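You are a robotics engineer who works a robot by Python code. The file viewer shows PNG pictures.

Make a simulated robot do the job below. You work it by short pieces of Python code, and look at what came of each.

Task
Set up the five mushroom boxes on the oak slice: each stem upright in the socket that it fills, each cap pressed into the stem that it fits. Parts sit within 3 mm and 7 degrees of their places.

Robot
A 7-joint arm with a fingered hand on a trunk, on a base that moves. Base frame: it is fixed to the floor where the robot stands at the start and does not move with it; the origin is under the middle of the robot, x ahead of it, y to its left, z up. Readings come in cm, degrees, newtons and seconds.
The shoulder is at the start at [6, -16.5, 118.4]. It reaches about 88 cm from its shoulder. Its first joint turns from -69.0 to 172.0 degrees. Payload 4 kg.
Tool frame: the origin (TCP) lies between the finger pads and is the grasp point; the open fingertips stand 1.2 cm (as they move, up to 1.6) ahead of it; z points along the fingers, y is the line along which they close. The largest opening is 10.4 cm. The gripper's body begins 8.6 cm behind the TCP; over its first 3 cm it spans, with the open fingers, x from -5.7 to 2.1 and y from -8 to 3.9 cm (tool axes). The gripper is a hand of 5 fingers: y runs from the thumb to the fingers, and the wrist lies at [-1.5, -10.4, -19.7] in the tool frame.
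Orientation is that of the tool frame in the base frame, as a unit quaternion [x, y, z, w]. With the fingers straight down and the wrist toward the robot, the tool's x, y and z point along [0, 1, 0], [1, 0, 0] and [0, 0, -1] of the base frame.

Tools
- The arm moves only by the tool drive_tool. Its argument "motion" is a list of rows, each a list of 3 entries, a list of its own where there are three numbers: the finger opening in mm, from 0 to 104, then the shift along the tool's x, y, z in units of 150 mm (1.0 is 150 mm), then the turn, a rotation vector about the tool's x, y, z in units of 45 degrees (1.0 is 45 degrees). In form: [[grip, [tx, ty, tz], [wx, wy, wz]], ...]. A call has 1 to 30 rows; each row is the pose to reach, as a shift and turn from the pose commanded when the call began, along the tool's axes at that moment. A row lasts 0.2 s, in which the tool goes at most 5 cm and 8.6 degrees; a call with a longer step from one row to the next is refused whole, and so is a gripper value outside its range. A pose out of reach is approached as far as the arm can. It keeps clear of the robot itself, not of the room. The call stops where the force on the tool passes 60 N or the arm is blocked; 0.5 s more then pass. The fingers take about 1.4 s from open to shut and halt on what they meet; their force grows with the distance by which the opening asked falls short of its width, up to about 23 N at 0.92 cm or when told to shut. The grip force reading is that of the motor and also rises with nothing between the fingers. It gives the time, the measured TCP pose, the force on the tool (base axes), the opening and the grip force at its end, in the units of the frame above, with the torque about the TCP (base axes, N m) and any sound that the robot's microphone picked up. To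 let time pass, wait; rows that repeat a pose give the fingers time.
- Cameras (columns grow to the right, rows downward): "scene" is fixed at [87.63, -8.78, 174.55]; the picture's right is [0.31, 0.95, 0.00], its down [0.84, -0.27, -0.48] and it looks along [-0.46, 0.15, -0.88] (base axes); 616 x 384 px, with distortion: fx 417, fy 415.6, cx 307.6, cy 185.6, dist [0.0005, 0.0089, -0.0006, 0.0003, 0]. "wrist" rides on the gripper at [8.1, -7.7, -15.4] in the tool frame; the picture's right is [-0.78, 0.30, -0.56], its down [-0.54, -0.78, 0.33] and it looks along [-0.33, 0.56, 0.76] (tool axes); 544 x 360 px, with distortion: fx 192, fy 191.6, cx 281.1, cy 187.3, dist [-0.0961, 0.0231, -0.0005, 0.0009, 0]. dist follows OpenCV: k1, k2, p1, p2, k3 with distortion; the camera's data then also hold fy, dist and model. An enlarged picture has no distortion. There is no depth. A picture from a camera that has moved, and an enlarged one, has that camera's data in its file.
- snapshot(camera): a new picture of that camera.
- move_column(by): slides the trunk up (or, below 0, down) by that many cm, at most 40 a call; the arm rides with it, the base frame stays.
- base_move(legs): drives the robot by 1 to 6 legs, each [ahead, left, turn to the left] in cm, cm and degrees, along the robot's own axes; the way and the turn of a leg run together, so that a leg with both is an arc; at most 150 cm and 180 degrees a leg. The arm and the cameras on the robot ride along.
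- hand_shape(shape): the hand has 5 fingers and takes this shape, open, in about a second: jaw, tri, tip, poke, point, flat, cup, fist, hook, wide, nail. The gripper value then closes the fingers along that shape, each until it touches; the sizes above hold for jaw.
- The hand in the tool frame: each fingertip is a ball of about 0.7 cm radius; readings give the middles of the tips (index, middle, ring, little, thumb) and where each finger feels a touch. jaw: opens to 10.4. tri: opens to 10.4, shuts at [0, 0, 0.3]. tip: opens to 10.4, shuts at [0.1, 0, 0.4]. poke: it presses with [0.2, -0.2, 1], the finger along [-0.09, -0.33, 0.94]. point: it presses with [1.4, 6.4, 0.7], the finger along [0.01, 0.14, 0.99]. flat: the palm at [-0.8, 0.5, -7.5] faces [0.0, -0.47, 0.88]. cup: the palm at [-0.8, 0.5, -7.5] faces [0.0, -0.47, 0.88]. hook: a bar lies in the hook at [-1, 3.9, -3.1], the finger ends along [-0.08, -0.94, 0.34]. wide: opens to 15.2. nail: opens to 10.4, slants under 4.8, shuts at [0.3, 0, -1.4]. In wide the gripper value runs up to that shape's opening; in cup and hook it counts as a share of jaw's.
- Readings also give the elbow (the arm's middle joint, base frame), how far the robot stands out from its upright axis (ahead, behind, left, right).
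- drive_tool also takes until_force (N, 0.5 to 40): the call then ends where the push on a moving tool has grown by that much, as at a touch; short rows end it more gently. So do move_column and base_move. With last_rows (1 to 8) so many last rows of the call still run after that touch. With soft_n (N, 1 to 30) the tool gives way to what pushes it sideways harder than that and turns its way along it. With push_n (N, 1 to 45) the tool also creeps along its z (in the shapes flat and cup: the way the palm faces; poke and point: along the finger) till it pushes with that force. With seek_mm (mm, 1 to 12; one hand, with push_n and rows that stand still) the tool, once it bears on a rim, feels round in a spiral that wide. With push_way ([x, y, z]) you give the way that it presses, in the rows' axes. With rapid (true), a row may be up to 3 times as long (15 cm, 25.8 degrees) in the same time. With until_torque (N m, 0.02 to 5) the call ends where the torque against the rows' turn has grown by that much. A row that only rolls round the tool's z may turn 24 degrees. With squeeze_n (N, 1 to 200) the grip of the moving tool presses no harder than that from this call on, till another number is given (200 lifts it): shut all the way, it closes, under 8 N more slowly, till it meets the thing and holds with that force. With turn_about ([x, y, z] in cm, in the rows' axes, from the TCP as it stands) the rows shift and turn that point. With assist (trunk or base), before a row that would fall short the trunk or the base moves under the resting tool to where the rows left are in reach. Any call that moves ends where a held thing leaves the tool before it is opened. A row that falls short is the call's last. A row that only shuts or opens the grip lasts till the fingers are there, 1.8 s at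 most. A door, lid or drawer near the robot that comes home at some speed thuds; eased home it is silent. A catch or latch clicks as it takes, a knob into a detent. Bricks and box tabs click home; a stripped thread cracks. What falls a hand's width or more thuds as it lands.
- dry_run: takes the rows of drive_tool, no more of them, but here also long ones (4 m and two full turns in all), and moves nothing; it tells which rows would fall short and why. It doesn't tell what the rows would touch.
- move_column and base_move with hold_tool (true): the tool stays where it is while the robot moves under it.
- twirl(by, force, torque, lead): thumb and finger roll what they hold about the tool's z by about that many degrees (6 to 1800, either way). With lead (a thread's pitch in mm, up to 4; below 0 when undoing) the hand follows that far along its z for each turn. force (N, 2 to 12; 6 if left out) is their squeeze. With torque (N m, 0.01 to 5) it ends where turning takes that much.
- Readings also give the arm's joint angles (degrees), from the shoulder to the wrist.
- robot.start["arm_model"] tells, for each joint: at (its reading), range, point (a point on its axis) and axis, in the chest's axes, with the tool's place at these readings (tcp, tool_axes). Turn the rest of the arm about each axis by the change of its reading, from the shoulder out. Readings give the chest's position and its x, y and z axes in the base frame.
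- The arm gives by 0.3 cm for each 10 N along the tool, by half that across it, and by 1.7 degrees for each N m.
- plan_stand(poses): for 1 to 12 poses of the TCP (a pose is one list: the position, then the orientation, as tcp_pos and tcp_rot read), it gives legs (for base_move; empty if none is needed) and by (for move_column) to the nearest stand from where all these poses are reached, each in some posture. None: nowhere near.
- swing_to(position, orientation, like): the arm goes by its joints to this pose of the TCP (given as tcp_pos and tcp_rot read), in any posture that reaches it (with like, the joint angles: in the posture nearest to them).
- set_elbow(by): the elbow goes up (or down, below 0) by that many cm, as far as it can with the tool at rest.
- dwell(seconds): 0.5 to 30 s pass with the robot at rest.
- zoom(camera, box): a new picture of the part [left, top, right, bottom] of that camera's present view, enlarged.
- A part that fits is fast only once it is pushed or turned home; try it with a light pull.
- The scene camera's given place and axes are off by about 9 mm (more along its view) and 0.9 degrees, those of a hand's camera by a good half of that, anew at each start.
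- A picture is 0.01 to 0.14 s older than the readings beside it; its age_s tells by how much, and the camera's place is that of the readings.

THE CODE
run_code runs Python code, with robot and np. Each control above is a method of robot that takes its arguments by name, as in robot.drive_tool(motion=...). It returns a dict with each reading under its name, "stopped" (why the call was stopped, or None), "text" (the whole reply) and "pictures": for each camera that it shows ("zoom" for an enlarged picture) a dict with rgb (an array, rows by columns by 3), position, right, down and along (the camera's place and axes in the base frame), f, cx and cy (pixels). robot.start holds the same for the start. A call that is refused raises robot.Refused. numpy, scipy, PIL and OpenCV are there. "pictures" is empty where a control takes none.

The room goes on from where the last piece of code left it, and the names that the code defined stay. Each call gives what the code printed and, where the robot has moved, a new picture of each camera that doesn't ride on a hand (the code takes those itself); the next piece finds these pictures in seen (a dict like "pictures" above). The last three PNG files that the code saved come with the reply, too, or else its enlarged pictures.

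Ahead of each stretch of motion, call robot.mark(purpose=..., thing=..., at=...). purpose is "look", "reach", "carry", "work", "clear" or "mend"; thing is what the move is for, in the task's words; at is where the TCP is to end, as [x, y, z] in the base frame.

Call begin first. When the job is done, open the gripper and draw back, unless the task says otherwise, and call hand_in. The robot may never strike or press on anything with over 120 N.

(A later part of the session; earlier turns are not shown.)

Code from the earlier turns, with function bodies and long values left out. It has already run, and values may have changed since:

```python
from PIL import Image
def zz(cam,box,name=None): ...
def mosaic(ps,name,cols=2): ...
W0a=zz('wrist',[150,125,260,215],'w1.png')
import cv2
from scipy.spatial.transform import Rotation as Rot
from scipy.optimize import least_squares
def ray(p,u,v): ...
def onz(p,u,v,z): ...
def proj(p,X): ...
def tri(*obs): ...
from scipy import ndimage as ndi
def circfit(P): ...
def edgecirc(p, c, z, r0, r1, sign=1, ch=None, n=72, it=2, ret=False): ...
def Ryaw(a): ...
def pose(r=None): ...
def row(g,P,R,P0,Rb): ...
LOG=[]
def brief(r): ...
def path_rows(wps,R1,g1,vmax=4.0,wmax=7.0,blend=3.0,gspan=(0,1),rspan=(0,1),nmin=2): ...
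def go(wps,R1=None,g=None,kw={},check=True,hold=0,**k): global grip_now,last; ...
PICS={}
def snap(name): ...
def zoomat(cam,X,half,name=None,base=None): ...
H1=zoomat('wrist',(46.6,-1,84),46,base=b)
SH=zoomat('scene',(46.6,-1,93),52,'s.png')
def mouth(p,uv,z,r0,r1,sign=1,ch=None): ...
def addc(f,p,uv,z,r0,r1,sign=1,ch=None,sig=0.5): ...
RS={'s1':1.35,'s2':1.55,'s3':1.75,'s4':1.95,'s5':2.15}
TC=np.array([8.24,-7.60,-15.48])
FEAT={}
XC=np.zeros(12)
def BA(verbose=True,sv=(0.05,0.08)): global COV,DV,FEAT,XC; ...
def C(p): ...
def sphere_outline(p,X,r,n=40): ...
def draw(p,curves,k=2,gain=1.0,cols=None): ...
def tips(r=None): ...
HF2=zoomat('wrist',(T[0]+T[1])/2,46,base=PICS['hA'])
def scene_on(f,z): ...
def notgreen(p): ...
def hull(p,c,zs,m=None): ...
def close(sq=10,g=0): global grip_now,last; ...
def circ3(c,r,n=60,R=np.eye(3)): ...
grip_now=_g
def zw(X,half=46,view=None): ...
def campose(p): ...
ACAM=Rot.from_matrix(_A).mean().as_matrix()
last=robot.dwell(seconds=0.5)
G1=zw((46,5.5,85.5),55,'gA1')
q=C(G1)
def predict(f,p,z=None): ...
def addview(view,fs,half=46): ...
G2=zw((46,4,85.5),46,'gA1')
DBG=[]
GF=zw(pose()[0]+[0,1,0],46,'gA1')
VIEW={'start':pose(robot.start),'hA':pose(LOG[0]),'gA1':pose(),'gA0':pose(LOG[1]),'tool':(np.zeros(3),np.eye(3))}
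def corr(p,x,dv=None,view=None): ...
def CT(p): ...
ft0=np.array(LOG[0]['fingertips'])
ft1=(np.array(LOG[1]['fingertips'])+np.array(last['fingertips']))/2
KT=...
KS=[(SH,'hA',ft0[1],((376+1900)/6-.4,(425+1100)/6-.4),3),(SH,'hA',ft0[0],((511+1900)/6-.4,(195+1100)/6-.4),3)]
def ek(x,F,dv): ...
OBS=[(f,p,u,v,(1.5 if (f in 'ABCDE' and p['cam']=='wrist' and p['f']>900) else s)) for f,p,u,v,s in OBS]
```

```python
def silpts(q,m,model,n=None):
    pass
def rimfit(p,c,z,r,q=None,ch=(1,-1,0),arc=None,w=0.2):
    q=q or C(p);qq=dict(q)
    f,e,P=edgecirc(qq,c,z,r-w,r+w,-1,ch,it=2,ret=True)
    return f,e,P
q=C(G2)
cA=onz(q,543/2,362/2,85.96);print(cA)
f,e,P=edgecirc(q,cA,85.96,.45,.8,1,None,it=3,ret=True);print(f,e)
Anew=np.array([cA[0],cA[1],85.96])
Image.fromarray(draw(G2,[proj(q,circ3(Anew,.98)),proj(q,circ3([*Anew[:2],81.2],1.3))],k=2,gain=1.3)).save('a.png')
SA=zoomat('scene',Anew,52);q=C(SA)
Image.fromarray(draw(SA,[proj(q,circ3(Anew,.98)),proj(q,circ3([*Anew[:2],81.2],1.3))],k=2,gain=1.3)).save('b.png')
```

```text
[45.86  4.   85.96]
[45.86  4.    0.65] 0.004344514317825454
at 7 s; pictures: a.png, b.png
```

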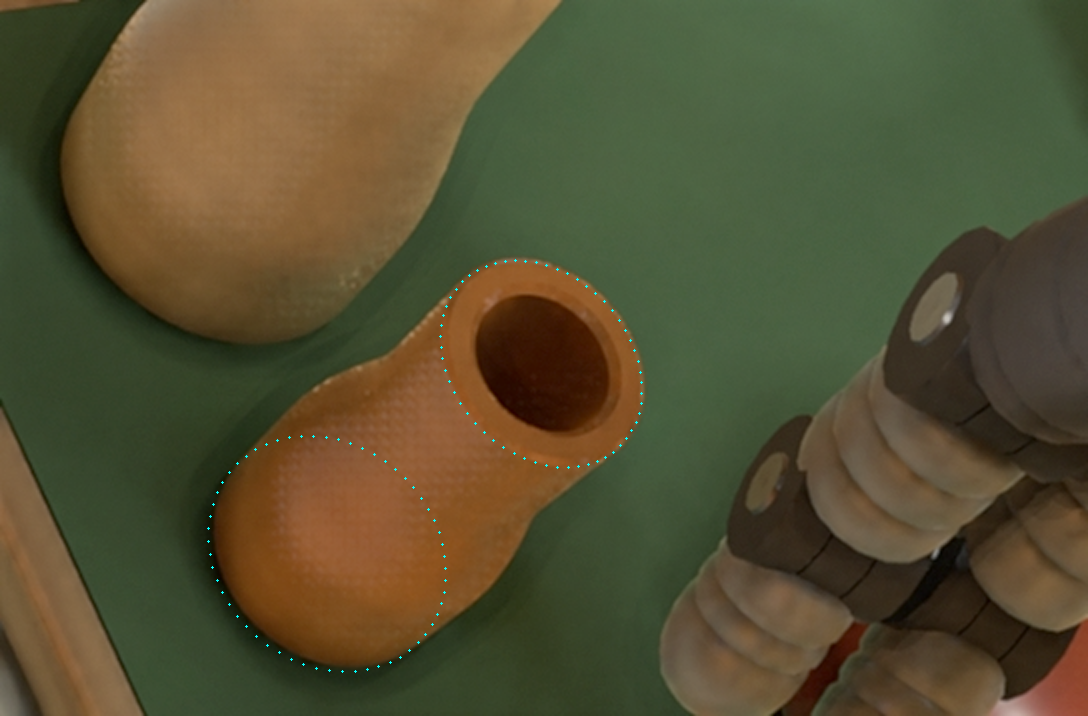

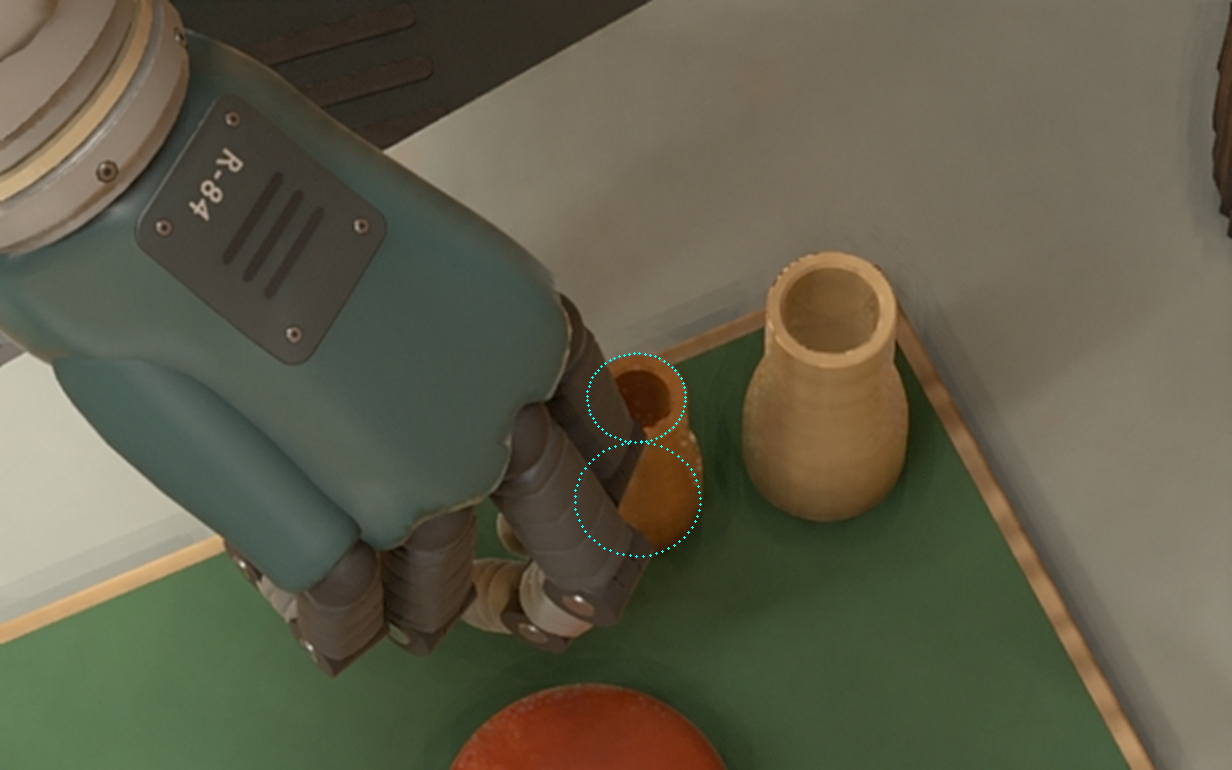

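```python
robot.mark(purpose='mend',thing='smallest stem',at=[45.9,4.0,85.45])
go([(46.2,-1.0,89.6),(45.9,4.0,89.6),(45.9,4.0,85.45)],Ryaw(0),38,vmax=1.8,blend=2.2,rspan=(0.1,0.62))
nview=0
def newview(name):
    b=robot.snapshot(camera='wrist')['pictures']['wrist'];b['cam']='wrist'
    P1,R1=pose();P2,R2=campose(b)
    VIEW[name]=((P1+P2)/2,Rot.from_matrix([R1,R2]).mean().as_matrix());b['view']=name;PICS[name]=b
    print(name,'cam-implied minus reading',P2-P1);return b
def zw(X,half=46,view=None):
    p=zoomat('wrist',X,half,base=C(PICS[view]));p['view']=view;return p
newview('gA2');G=zw(Anew-[0,0,1.5],46,'gA2');q=C(G)
Image.fromarray(draw(G,[proj(q,circ3(Anew,.98)),proj(q,circ3([*Anew[:2],81.25],1.3))]+[sphere_outline(CT(G),np.array(last['fingertips'][i]),.7) for i in (0,1,4)],k=2,gain=1.3)).save('a.png')
```

```text
t 11.1 tcp [45.81, 3.87, 85.36] rot [0.706, 0.708, 0.0, 0.001] F [-0.4, 0.5, -0.2] M [-0.02, -0.02, -0.02] w 3.85 gf 0.0 stopped None
gA2 cam-implied minus reading [-0.06 -0.06 -0.03]
at 11 s; pictures: scene, a.png
```

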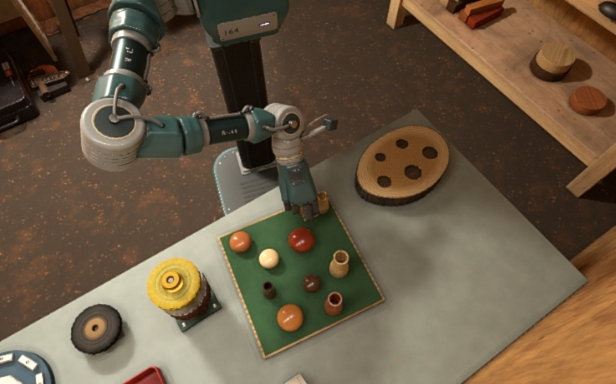

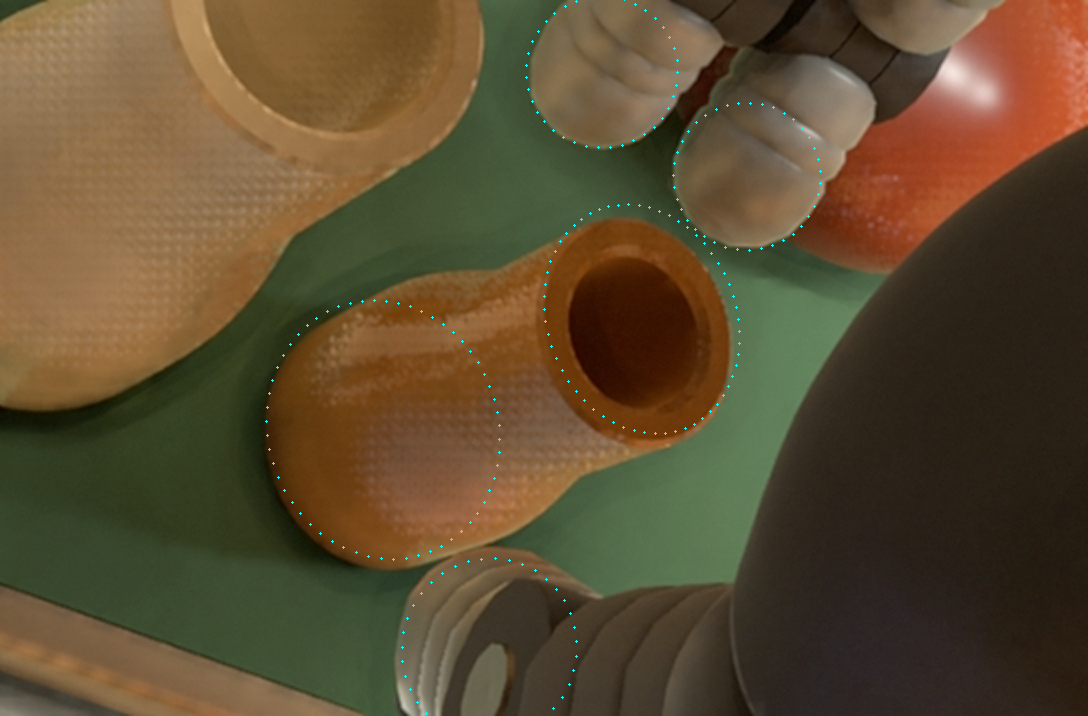

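```python
DBG=[]
def addview(view,fs,half=46,sig=None):
    for f,r0,r1,z in fs:
        X=FEAT[f] if f in FEAT else scene_on(f,z)
        p=zw(X,half,view);qq=C(p);uv=proj(qq,X)[0]
        addc(f,qq,uv,X[2],r0,r1,sig=sig or (1.5 if f[0]!='s' else 0.7))
        OBS[-1]=(f,p)+OBS[-1][2:]
addview('gA2',[('C',.75,1.15,0)])
addc('A2',C(G),(634/2,332/2),85.96,.45,.8,sig=1.5);OBS[-1]=('A2',G)+OBS[-1][2:]
addc('A2',C(G2),(543/2,362/2),85.96,.45,.8,sig=1.5);OBS[-1]=('A2',G2)+OBS[-1][2:]
BA(sv=(0.08,0.12))
P,R=VIEW['gA2'];print('stem in tool',R.T@(FEAT['A2']-P-DV['gA2'][:3]))
robot.mark(purpose='reach',thing='smallest stem',at=[45.85,3.9,85.4])
close(10)
newview('gA3');G=zw(Anew-[0,0,1.5],46,'gA3');q=C(G)
Image.fromarray(draw(G,[proj(q,circ3(FEAT['A2'],.98)),proj(q,circ3([*FEAT['A2'][:2],81.25],1.3))]+[sphere_outline(CT(G),np.array(last['fingertips'][i]),.7) for i in (0,1,4)],k=2,gain=1.3)).save('a.png')
```

```text
C wrist [45.81  7.96  1.  ] D 2.00 e 0.017 [278.73 190.46]
A2 wrist [45.7   4.04  0.65] D 1.30 e 0.006 [317.32 165.65]
A2 wrist [45.86  4.    0.65] D 1.31 e 0.004 [271.49 181.23]
cam [ 0.07 -0.08  0.66 -0.   -0.18 -0.22  0.48  0.82 -0.31 -0.11 -0.03  0.17] 
sd  [0.37 0.36 0.38 0.22 0.22 0.21 0.06 0.06 0.15 0.14 0.13 0.22] cost 8.607480575389925
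A [46.19 -1.15 85.98] +- [0.08 0.07 0.11]
A2 [45.83  4.03 85.91] +- [0.09 0.06 0.11]
C [45.88  8.   87.54] +- [0.08 0.06 0.1 ]
E [61.81  6.75 89.55] +- [0.1  0.08 0.12]
s1 [38.22 26.28 84.37] +- [0.12 0.09 0.13]
s2 [36.04 33.14 84.37] +- [0.14 0.11 0.13]
s3 [45.1  24.45 84.37] +- [0.11 0.09 0.13]
s4 [40.82 38.84 84.37] +- [0.15 0.12 0.13]
s5 [44.8  32.29 84.37] +- [0.13 0.1  0.13]
gA1 [-0.09 -0.06 -0.05  0.04  0.02 -0.01]
gA2 [ 0.08  0.03  0.03 -0.01 -0.    0.01]
hA [-0.    0.03  0.   -0.03  0.03 -0.01]
start [ 0.01  0.    0.01  0.01 -0.03  0.01]
res [ 0.3 -0.2  0.5  0.  -0.  -0.  -0.   0.1  0.2  0.1  0.1 -0.3  0.1  0.1 -0.3 -0.   0.   0.4 -0.2  0.1 -0.1 -0.1 -0.1  0.1 -0.3 -0.2 -0.1  0.2  0.  -0.   0.
  0.1 -0.1 -0.1  0.1 -0.3  0.   0.1  0.1 -0.1  0.3  0.2 -0.  -0.1  0.1  0.3 -0.3  0.1  0.4 -0.4 -0.6  0.1]
stem in tool [ 0.16 -0.02 -0.53]
t 13.0 tcp [45.82, 3.86, 85.39] rot [0.706, 0.708, 0.0, 0.001] F [0.1, -0.6, 0.4] M [0.02, -0.03, 0.0] w 1.12 gf 7.7 stopped None
[[0.87, 1.02, 0.36], [-0.91, 0.94, 0.36], [-2.52, -0.7, -5.96], [-3.55, -0.85, -6.48], [-0.09, -1.65, 0.3]] ['touch: [[0.62, 0.68, 0.4], [-0.49, 0.64, 0.42], -, -, [0.06, -1.07, 0.36]]']
gA3 cam-implied minus reading [-0.07 -0.06 -0.03]
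at 13 s; pictures: scene, a.png
```

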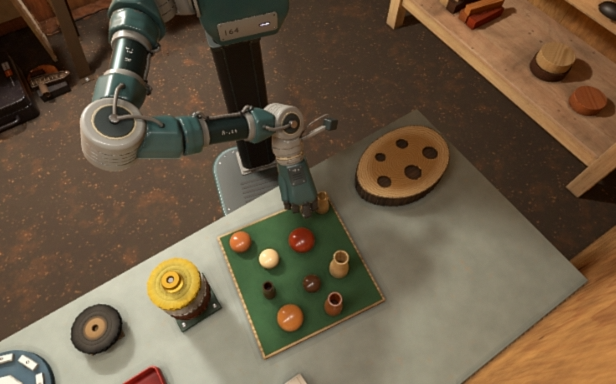

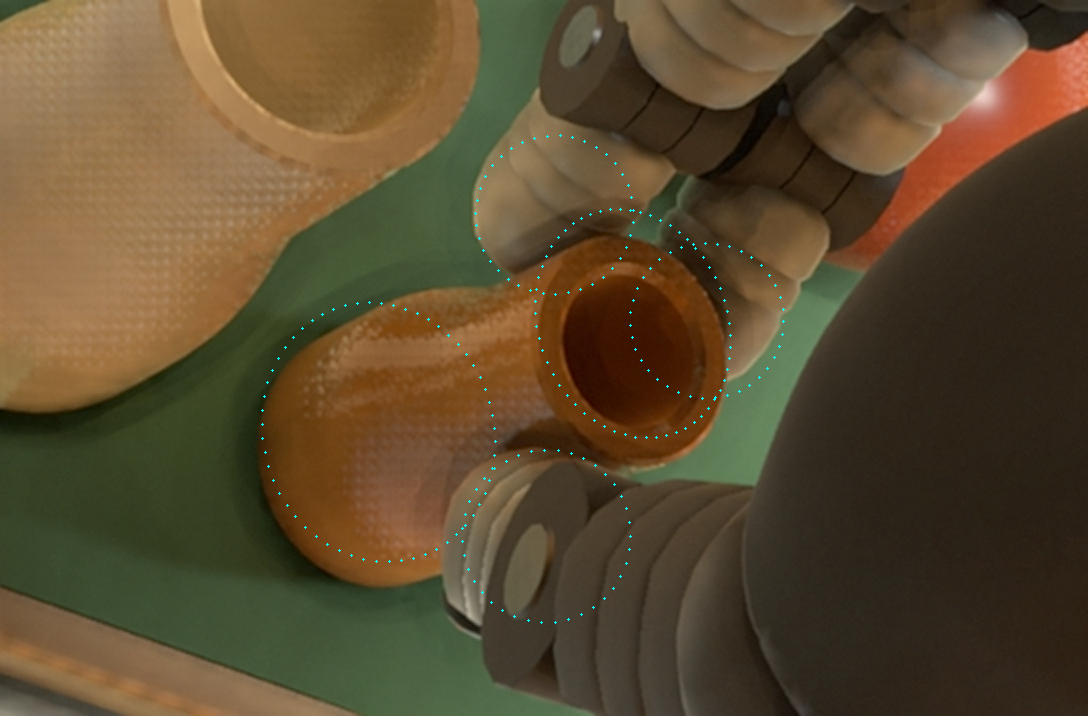

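```python
def arcfit(q,c,z,r,a0,a1,img,sign=-1,w=0.25,free=False,n=50,it=3):
    g=ndi.gaussian_filter(img,0.8);c=np.array(c[:2],float)
    for _ in range(it):
        P=[];rr=np.linspace(r-w,r+w,100)
        for a in np.radians(np.linspace(a0,a1,n)):
            X=np.c_[c[0]+rr*np.cos(a),c[1]+rr*np.sin(a),np.full(100,z)];uv=proj(q,X)
            v=ndi.map_coordinates(g,[uv[:,1],uv[:,0]],order=3,mode='nearest');P.append(X[np.argmax(np.gradient(v)*sign)])
        P=np.array(P)
        f=least_squares(lambda s:np.linalg.norm(P[:,:2]-s[:2],axis=1)-(s[2] if free else r),[*c,r] if free else c,loss='cauchy',f_scale=0.015)
        c=f.x[:2];w=max(0.12,w*.7)
        if free: r=f.x[2]
    return np.array([*c,z]),r,np.median(abs(f.fun)),P
lum=lambda p:p['rgb'].astype(float)@[.5,.4,.1]
def inhand(G,zt,zf,rin,rf,c0=(0,0),top_arc=(-180,180),bg=None):
    q=CT(G);m=notgreen(G) if bg is None else bg
    t,rt,e1,P1=arcfit(q,c0,zt,rin,*top_arc,lum(G),1,0.2,free=True)
    f,_,e2,P2=arcfit(q,t,zf,rf,-43-75,-43+75,m,-1,0.35)
    print('top',t,'r %.2f e %.3f'%(rt,e1),'foot',f,'e %.3f'%e2,'tilt deg',np.degrees((f-t)[:2]/(zf-zt)))
    return t,f,draw(G,[proj(q,P1),proj(q,P2),proj(q,circ3(f,rf)),proj(q,circ3(t,rt+.33))],gain=1.3,cols=[(0,255,255),(0,255,255),(255,0,255),(255,0,255)])
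G0=[o[1] for o in OBS if o[0]=='A2'][0]
print('before');
for zf in (4.0,4.1,4.2): t0,f0,im0=inhand(G0,-0.53,zf,.65,1.3,(0.16,0))
print('after');tA,fA,im=inhand(G,-0.53,4.1,.65,1.3,(0.05,-.15))
Image.fromarray(im).save('a.png')
```

```text
before
top [ 0.18 -0.04 -0.53] r 0.65 e 0.002 foot [ 0.2  -0.08  4.  ] e 0.003 tilt deg [ 0.28 -0.56]
top [ 0.18 -0.04 -0.53] r 0.65 e 0.002 foot [ 0.17 -0.04  4.1 ] e 0.005 tilt deg [-0.12 -0.11]
top [ 0.18 -0.04 -0.53] r 0.65 e 0.002 foot [ 0.13 -0.01  4.2 ] e 0.005 tilt deg [-0.49  0.32]
after
top [ 0.17 -0.21 -0.53] r 0.65 e 0.004 foot [ 0.16 -0.23  4.1 ] e 0.005 tilt deg [-0.12 -0.22]
at 13 s; pictures: a.png
```

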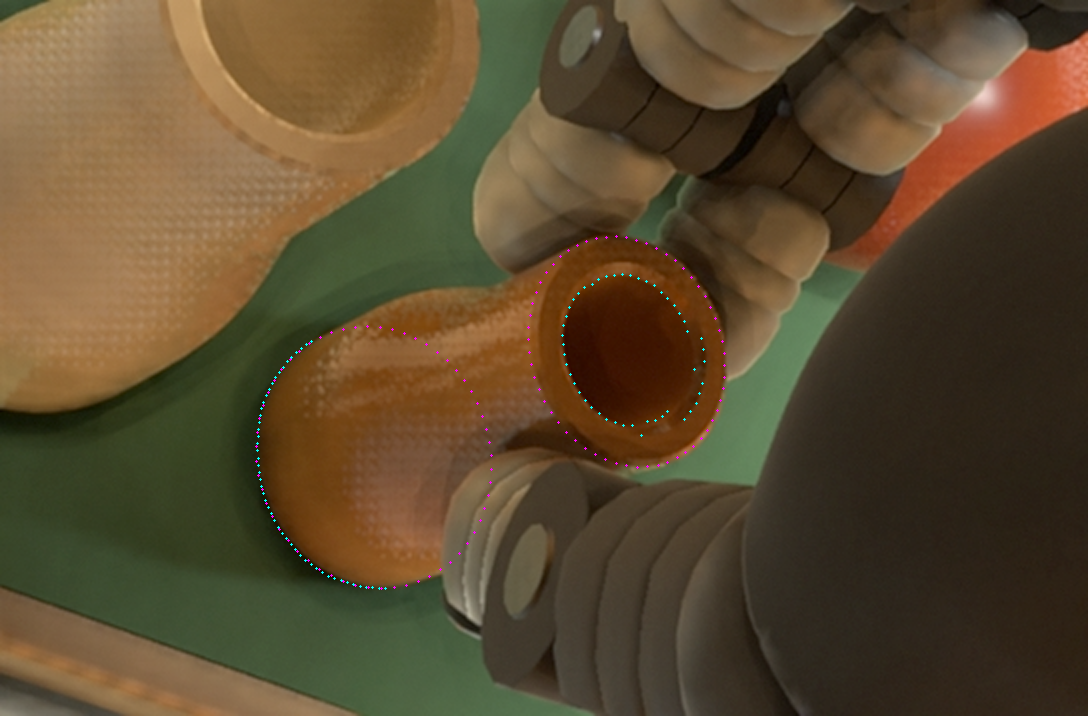

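```python
RS_=Ryaw(45)
tgt=FEAT['s1']+[0,0,2.2]-RS_@fA;print(tgt)
robot.mark(purpose='carry',thing='smallest stem',at=[float(tgt[0]),float(tgt[1]),88.0])
P=pose()[0]
go([(P[0]-0.3,P[1],95),(tgt[0],tgt[1],95),tgt],RS_,vmax=3.5,blend=3.5,rspan=(0.2,0.9))
newview('pA');DBG=[]
G=zw(FEAT['s1']+[0,0,3],46,'pA');q=C(G);qt=CT(G)
Image.fromarray(draw(G,[proj(qt,circ3(tA,.98)),proj(qt,circ3(fA,1.3)),proj(q,circ3(FEAT['s1'],1.35))],k=2,gain=1.3)).save('a.png')
Image.fromarray(draw(PICS['pA'],[],k=2,gain=1.2)).save('b.png');print(last['fingertips'])
```

```text
[38.49 26.33 90.67]
t 16.4 tcp [38.61, 26.45, 90.78] rot [0.384, 0.923, 0.0, 0.001] F [0.1, -0.4, -0.2] M [0.03, -0.01, 0.0] w 1.19 gf 6.9 stopped None
pA cam-implied minus reading [-0.19 -0.04 -0.05]
[[0.87, 1.02, 0.36], [-0.83, 0.93, 0.42], [-2.48, -0.38, -6.54], [-3.71, -0.58, -7.1], [-0.01, -1.63, 0.29]]
at 16 s; pictures: scene, a.png, b.png
```

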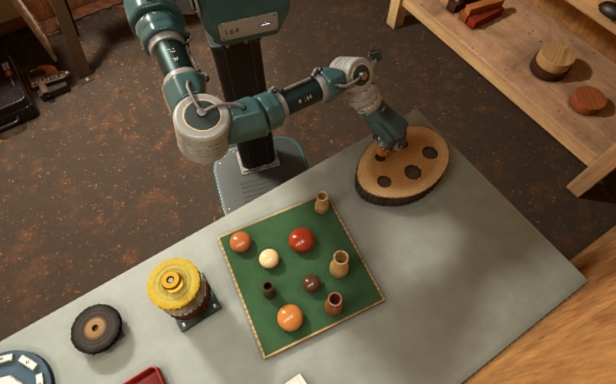

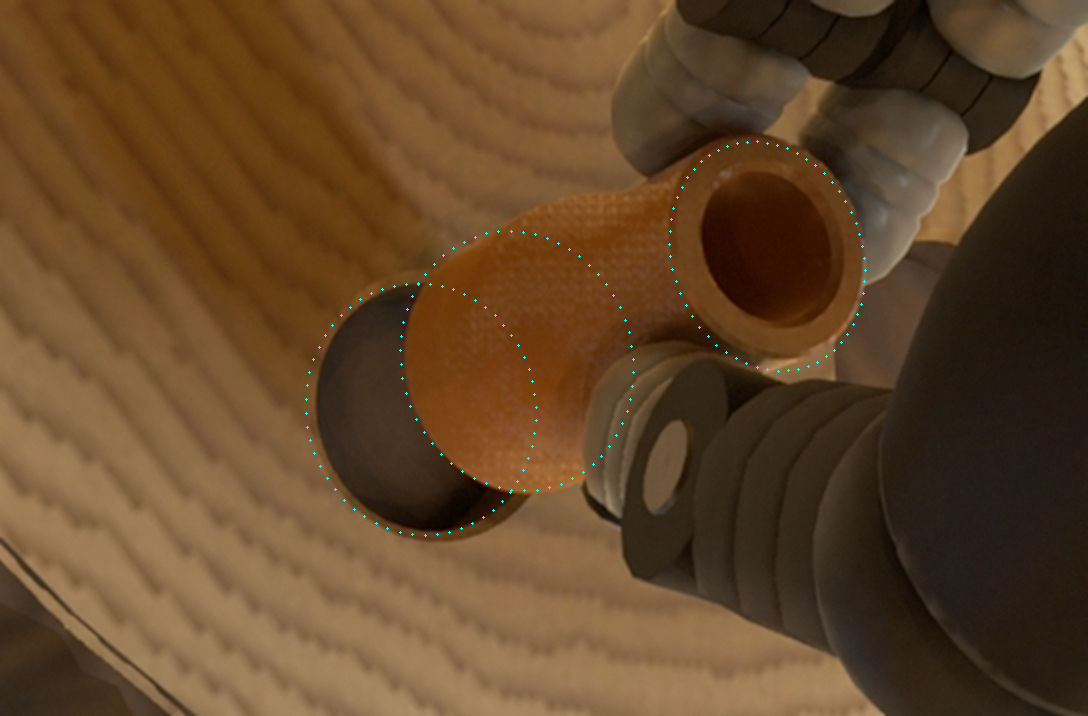

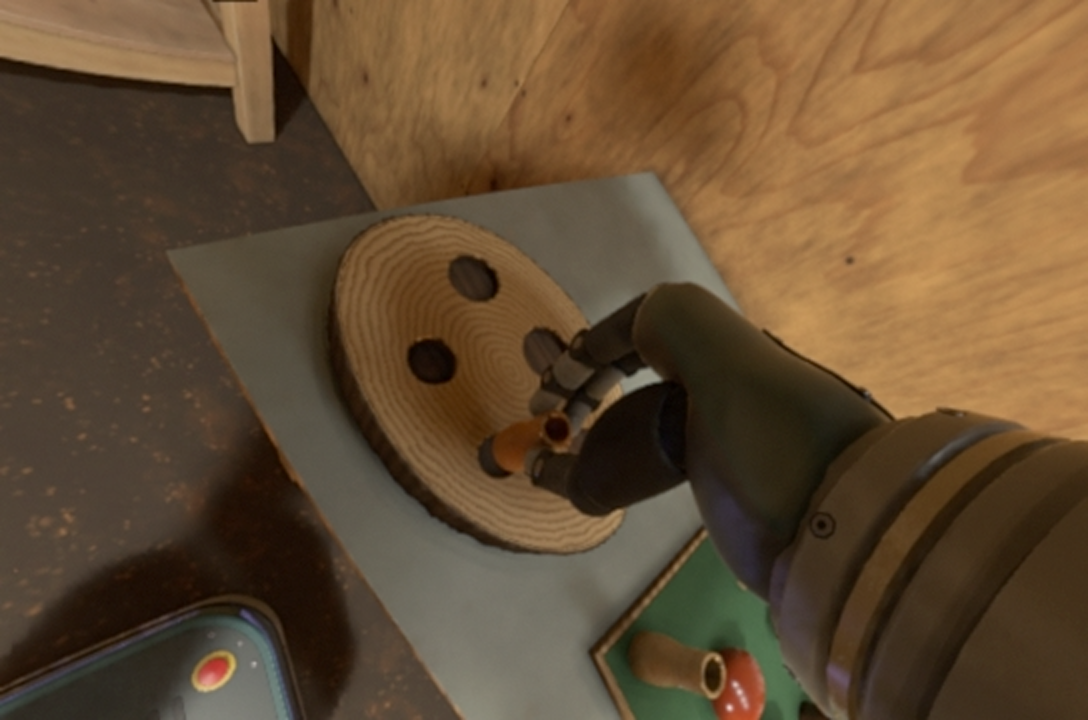

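```python
DBG=[]
addview('pA',[('s2',1.25,1.85,0),('s4',1.65,2.25,0)])
pp=[o[1] for o in OBS[-2:]]
BA(sv=(0.08,0.12))
q=C(G)
c,r,e,P1=arcfit(q,FEAT['s1'],FEAT['s1'][2],1.3,110,270,lum(G),1,0.25,free=True);print('s1 arc',c,r,e)
t,rt,e,P2=arcfit(CT(G),tA,-0.53,.65,-180,180,lum(G),1,0.2,free=True);print('top',t,rt,e)
im=G['rgb'].astype(float);sat=(im[...,0]-im[...,2])/(im.sum(2)+10)
f,_,e,P3=arcfit(CT(G),fA,4.1,1.3,-100,10,sat,-1,0.25);print('foot',f,e)
Image.fromarray(draw(G,[proj(q,P1),proj(CT(G),P2),proj(CT(G),P3),proj(q,circ3(FEAT['s1'],1.35))],k=2,gain=1.3,cols=[(0,255,255)]*3+[(255,0,255)])).save('a.png')
mosaic([draw(p,[proj(C(p),circ3(FEAT[k],RS[k]))],k=1,gain=1.3) for p,k in zip(pp,('s2','s4'))],'b.png')
def truepose(v):
    P,R=VIEW[v];d=DV.get(v,np.zeros(6));return P+d[:3],Rot.from_rotvec(np.radians(d[3:])).as_matrix()@R
P,R=truepose('pA');print('foot world',P+R@f,'socket',FEAT['s1'])
```

```text
s2 wrist [36.15 33.12  1.54] D 3.07 e 0.001 [285.77 184.99]
s4 wrist [40.94 38.8   1.95] D 3.89 e 0.007 [284.46 187.74]
cam [ 0.03 -0.06  0.67  0.01 -0.15 -0.12  0.48  0.82 -0.29 -0.11 -0.02  0.27] 
sd  [0.36 0.35 0.34 0.22 0.21 0.18 0.06 0.06 0.13 0.14 0.13 0.17] cost 9.1476225656874
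A [46.19 -1.15 85.99] +- [0.08 0.07 0.11]
A2 [45.85  4.03 85.91] +- [0.08 0.06 0.11]
C [45.9   8.   87.55] +- [0.07 0.05 0.1 ]
E [61.81  6.72 89.55] +- [0.09 0.07 0.12]
s1 [38.28 26.28 84.39] +- [0.09 0.07 0.12]
s2 [36.12 33.14 84.39] +- [0.1  0.08 0.12]
s3 [45.15 24.44 84.39] +- [0.09 0.07 0.12]
s4 [40.91 38.82 84.39] +- [0.11 0.09 0.12]
s5 [44.87 32.27 84.39] +- [0.1  0.08 0.12]
gA1 [-0.08 -0.06 -0.05  0.03  0.02 -0.02]
gA2 [ 0.09  0.02  0.04 -0.01 -0.    0.01]
hA [ 0.    0.02  0.   -0.04  0.03 -0.02]
pA [-0.03  0.02  0.    0.01  0.01  0.04]
start [ 0.03  0.    0.01  0.02 -0.04 -0.  ]
res [ 0.2 -0.2  0.5 -0.  -0.  -0.   0.1 -0.   0.1  0.   0.  -0.3  0.1 -0.  -0.3  0.   0.1  0.4 -0.3  0.3  0.2 -0.1 -0.  -0.  -0.3 -0.2 -0.   0.3  0.1 -0.   0.
  0.2 -0.2 -0.   0.1 -0.4 -0.1  0.1  0.2 -0.1  0.3  0.1 -0.  -0.1  0.1  0.4 -0.2  0.1  0.4 -0.4 -0.6  0.1  0.1  0.2 -0.2 -0.2]
s1 arc [38.28 26.3  84.39] 1.3375258223675153 0.0017084167009532303
top [ 0.22 -0.15 -0.53] 0.6461160637254441 0.006299914297418385
foot [ 0.13 -0.25  4.1 ] 0.008561654444165012
foot world [38.22 26.36 86.65] socket [38.28 26.28 84.39]
at 16 s; pictures: a.png, b.png
```

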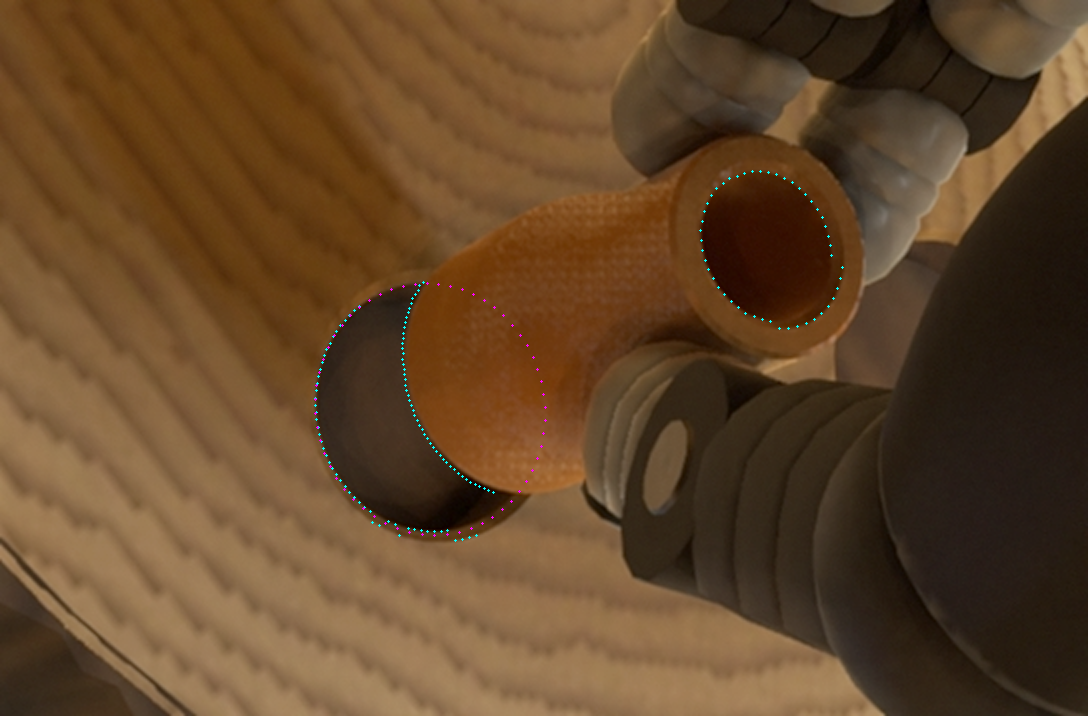

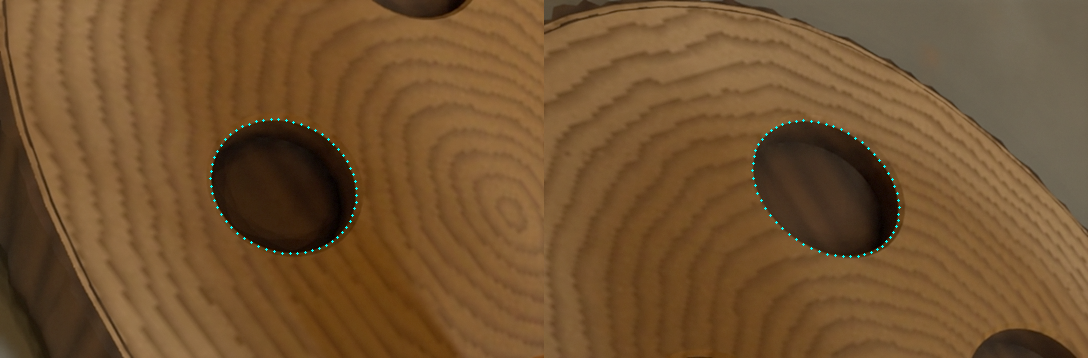

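```python
def lower(dxy,depth,force,fast=1.2,step=0.25,**kw):
    global last
    P,R=pose();rows=[]
    ds=list(np.arange(0.5,fast+1e-6,0.5));ds+=list(np.arange((ds[-1] if ds else 0)+step,depth+1e-6,step))
    for i,d in enumerate(ds):
        a=min(1,(i+1)/2)
        rows.append(row(grip_now,P+[dxy[0]*a,dxy[1]*a,-d],R,P,R))
    last=robot.drive_tool(motion=rows,until_force=force,**kw);LOG.append(last);brief(last)
    print('went',pose()[0]-P,[l for l in last['text'].split('\n') if 'touch' in l or 'sound' in l or 'heard' in l])
lower((0.06,-0.07),4.0,4,fast=1.5)
newview('iA');G=zw(FEAT['s1']+[0,0,2],46,'iA');q=C(G);qt=CT(G)
Image.fromarray(draw(G,[proj(qt,circ3(t,.98)),proj(q,circ3(FEAT['s1'],1.35))],k=2,gain=1.3)).save('a.png');print(last['text'])
```

```text
t 19.3 tcp [38.65, 26.44, 87.57] rot [0.384, 0.923, 0.0, 0.001] F [-1.0, 0.2, 1.7] M [-0.02, -0.02, 0.01] w 1.26 gf 9.8 stopped stopped in row 12: the force on the tool changed by as much as was asked; the commanded pose now lies on the row's line, as far along as the tool got
went [ 0.04 -0.01 -3.21] ['touch: [[0.73, 0.81, 0.4], [-0.64, 0.65, 0.3], -, -, [-0.03, -1.04, 0.28]]']
iA cam-implied minus reading [-0.16 -0.23 -0.16]
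time_s: 19.3
tcp_pos: [38.65, 26.44, 87.57]
tcp_rot: [0.384, 0.923, 0.0, 0.001]
ft_force: [-1.0, 0.2, 1.7]
moment: [-0.02, -0.02, 0.01]
gripper_width: 1.26
grasp_force: 9.8
shape: tri
fingertips: [[0.87, 1.02, 0.36], [-0.86, 1.0, 0.26], [-2.48, -0.38, -6.54], [-3.71, -0.58, -7.1], [0.0, -1.64, 0.24]]
touch: [[0.73, 0.81, 0.4], [-0.64, 0.65, 0.3], -, -, [-0.03, -1.04, 0.28]]
joint angles: [69.8, -1.6, -93.6, 101.7, 36.9, -73.0, 63.6]
elbow: [37.72, -13.52, 107.33]
joints allow a turn about the tool's z of: [70.0, -130.0]
trunk travel left (down, up): [-68.6, 22.4]
robot x, y, heading: [0.01, 0.06, 0.0]
stands out: [45.1, 24.0, 30.6, 24.0]
chest position: [0.29, -0.02, 119.13]
chest axes: [[1.0, 0.0, -0.0023], [0.0, 1.0, 0.0004], [0.0023, -0.0004, 1.0]]
stopped in row 12: the force on the tool changed by as much as was asked; the commanded pose now lies on the row's line, as far along as the tool got
at 19 s; pictures: scene, a.png
```

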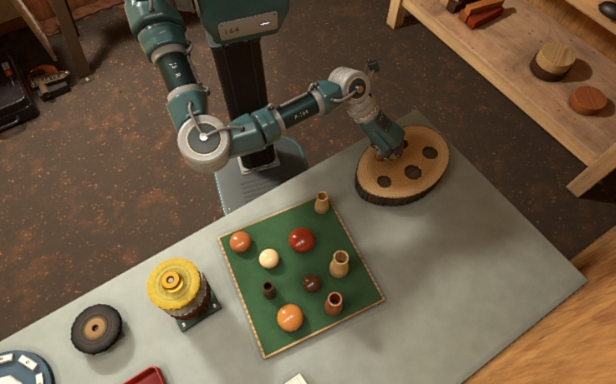

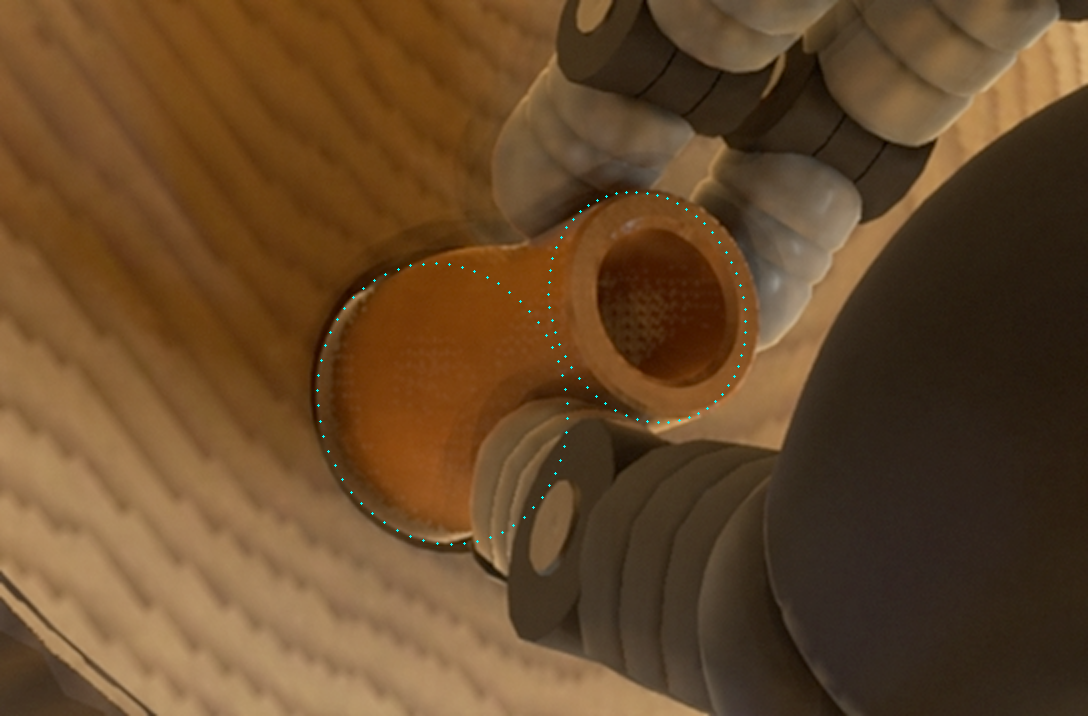

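```python
ims=[]
for p,k in zip(pp,('s2','s4')):
    q=C(p);X=FEAT[k]
    im=draw(p,[proj(q,circ3(X-[0,0,d],RS[k],n=24)) for d in (0.9,1.2,1.5)],k=4,gain=2.2,cols=[(0,255,255),(255,0,255),(255,255,0)])
    u=proj(q,X)[0]*4;ims.append(im[int(u[1])-330:int(u[1])+330,int(u[0])-350:int(u[0])+350])
mosaic(ims,'a.png')
Sx=zoomat('scene',FEAT['s1']+[0,0,2],52);q=C(Sx)
Image.fromarray(draw(Sx,[proj(q,circ3(FEAT['s1'],1.35))],k=2,gain=1.3)).save('b.png')
```

```text
at 19 s; pictures: a.png, b.png
```

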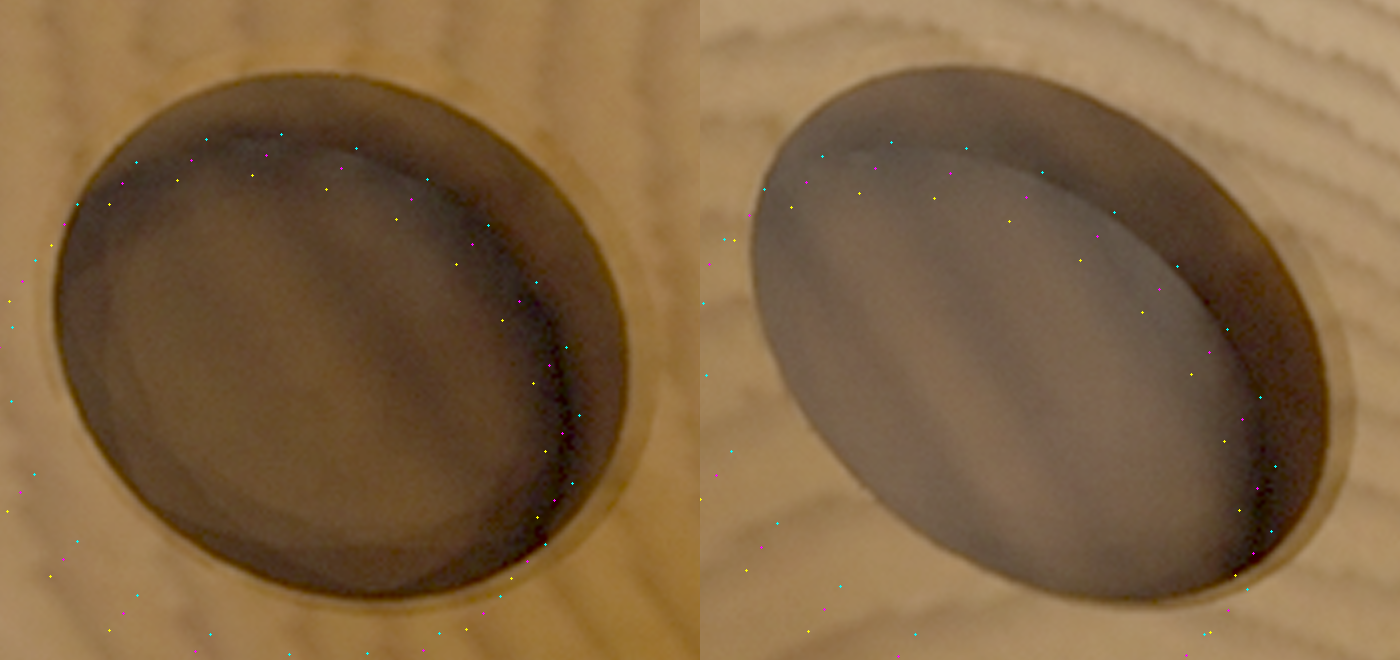

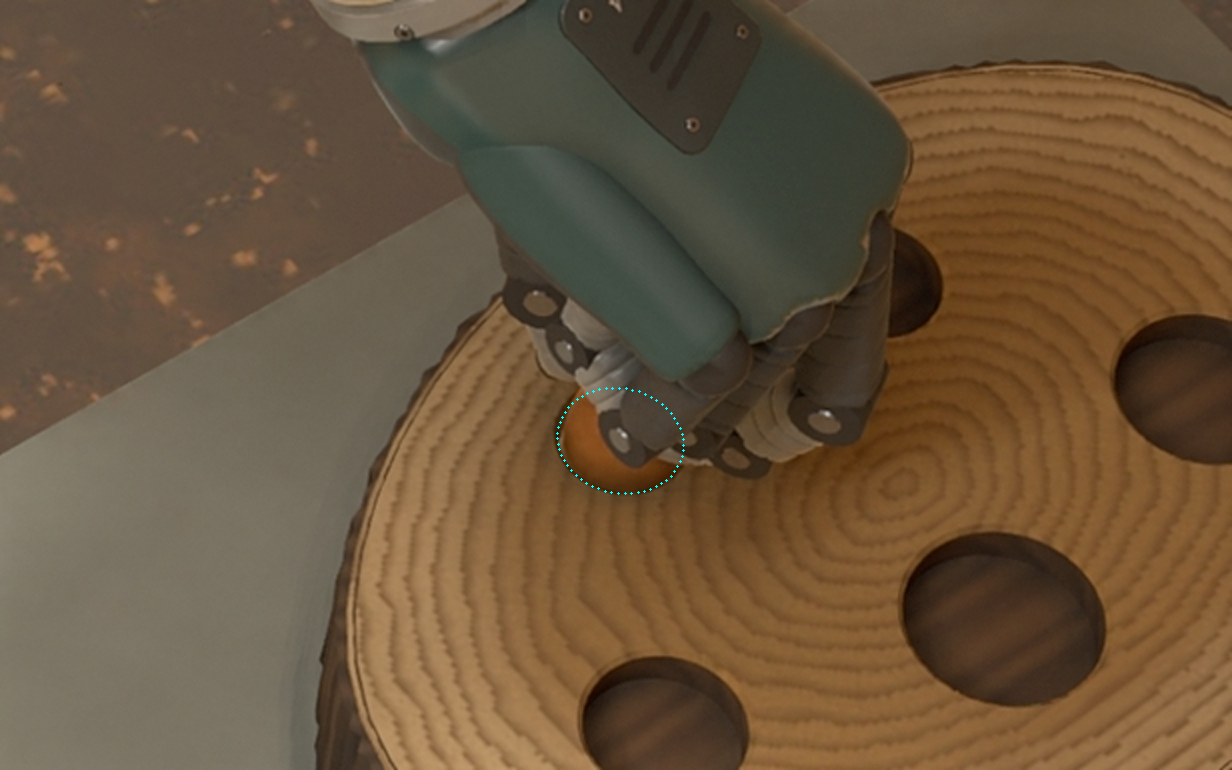

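```python
def release(g):
    global last,grip_now
    last=robot.drive_tool(motion=[[g,[0,0,0],[0,0,0]]]);grip_now=g;LOG.append(last);brief(last)
P=pose()[0]
robot.mark(purpose='clear',thing='smallest stem',at=[float(P[0]),float(P[1]),94.0])
release(36)
B0=scene_on('B',86.8);print(B0)
robot.mark(purpose='reach',thing='second stem',at=[float(B0[0]),float(B0[1]),86.3])
go([(P[0],P[1],95),(B0[0],B0[1],95),(B0[0],B0[1],90.5)],Ryaw(30),42,vmax=4.0,blend=4,rspan=(0.15,0.85))
newview('hB');G=zw(B0-[0,0,2],46,'hB');q=C(G)
Image.fromarray(draw(G,[proj(q,circ3(B0,1.13)),proj(q,circ3([*B0[:2],81.25],1.5))],k=2,gain=1.6)).save('a.png')
Sx=zoomat('scene',FEAT['s1']+[3,4,2],52);q=C(Sx)
Image.fromarray(draw(Sx,[proj(q,circ3(FEAT['s1'],1.35)),proj(q,circ3([*FEAT['s1'][:2],88.25],.98))],k=2,gain=1.3)).save('b.png')
```

```text
t 21.5 tcp [38.61, 26.4, 87.54] rot [0.384, 0.923, 0.001, 0.001] F [0.4, -0.2, 0.5] M [-0.02, 0.03, -0.01] w 3.59 gf 0.0 stopped None
[62.3  -9.65 86.8 ]
t 26.0 tcp [62.4, -9.64, 90.42] rot [0.499, 0.866, 0.002, 0.0] F [0.7, -0.6, -0.8] M [0.01, -0.03, -0.02] w 4.01 gf 0.0 stopped None
hB cam-implied minus reading [-0.18 -0.23 -0.03]
at 26 s; pictures: scene, a.png, b.png
```

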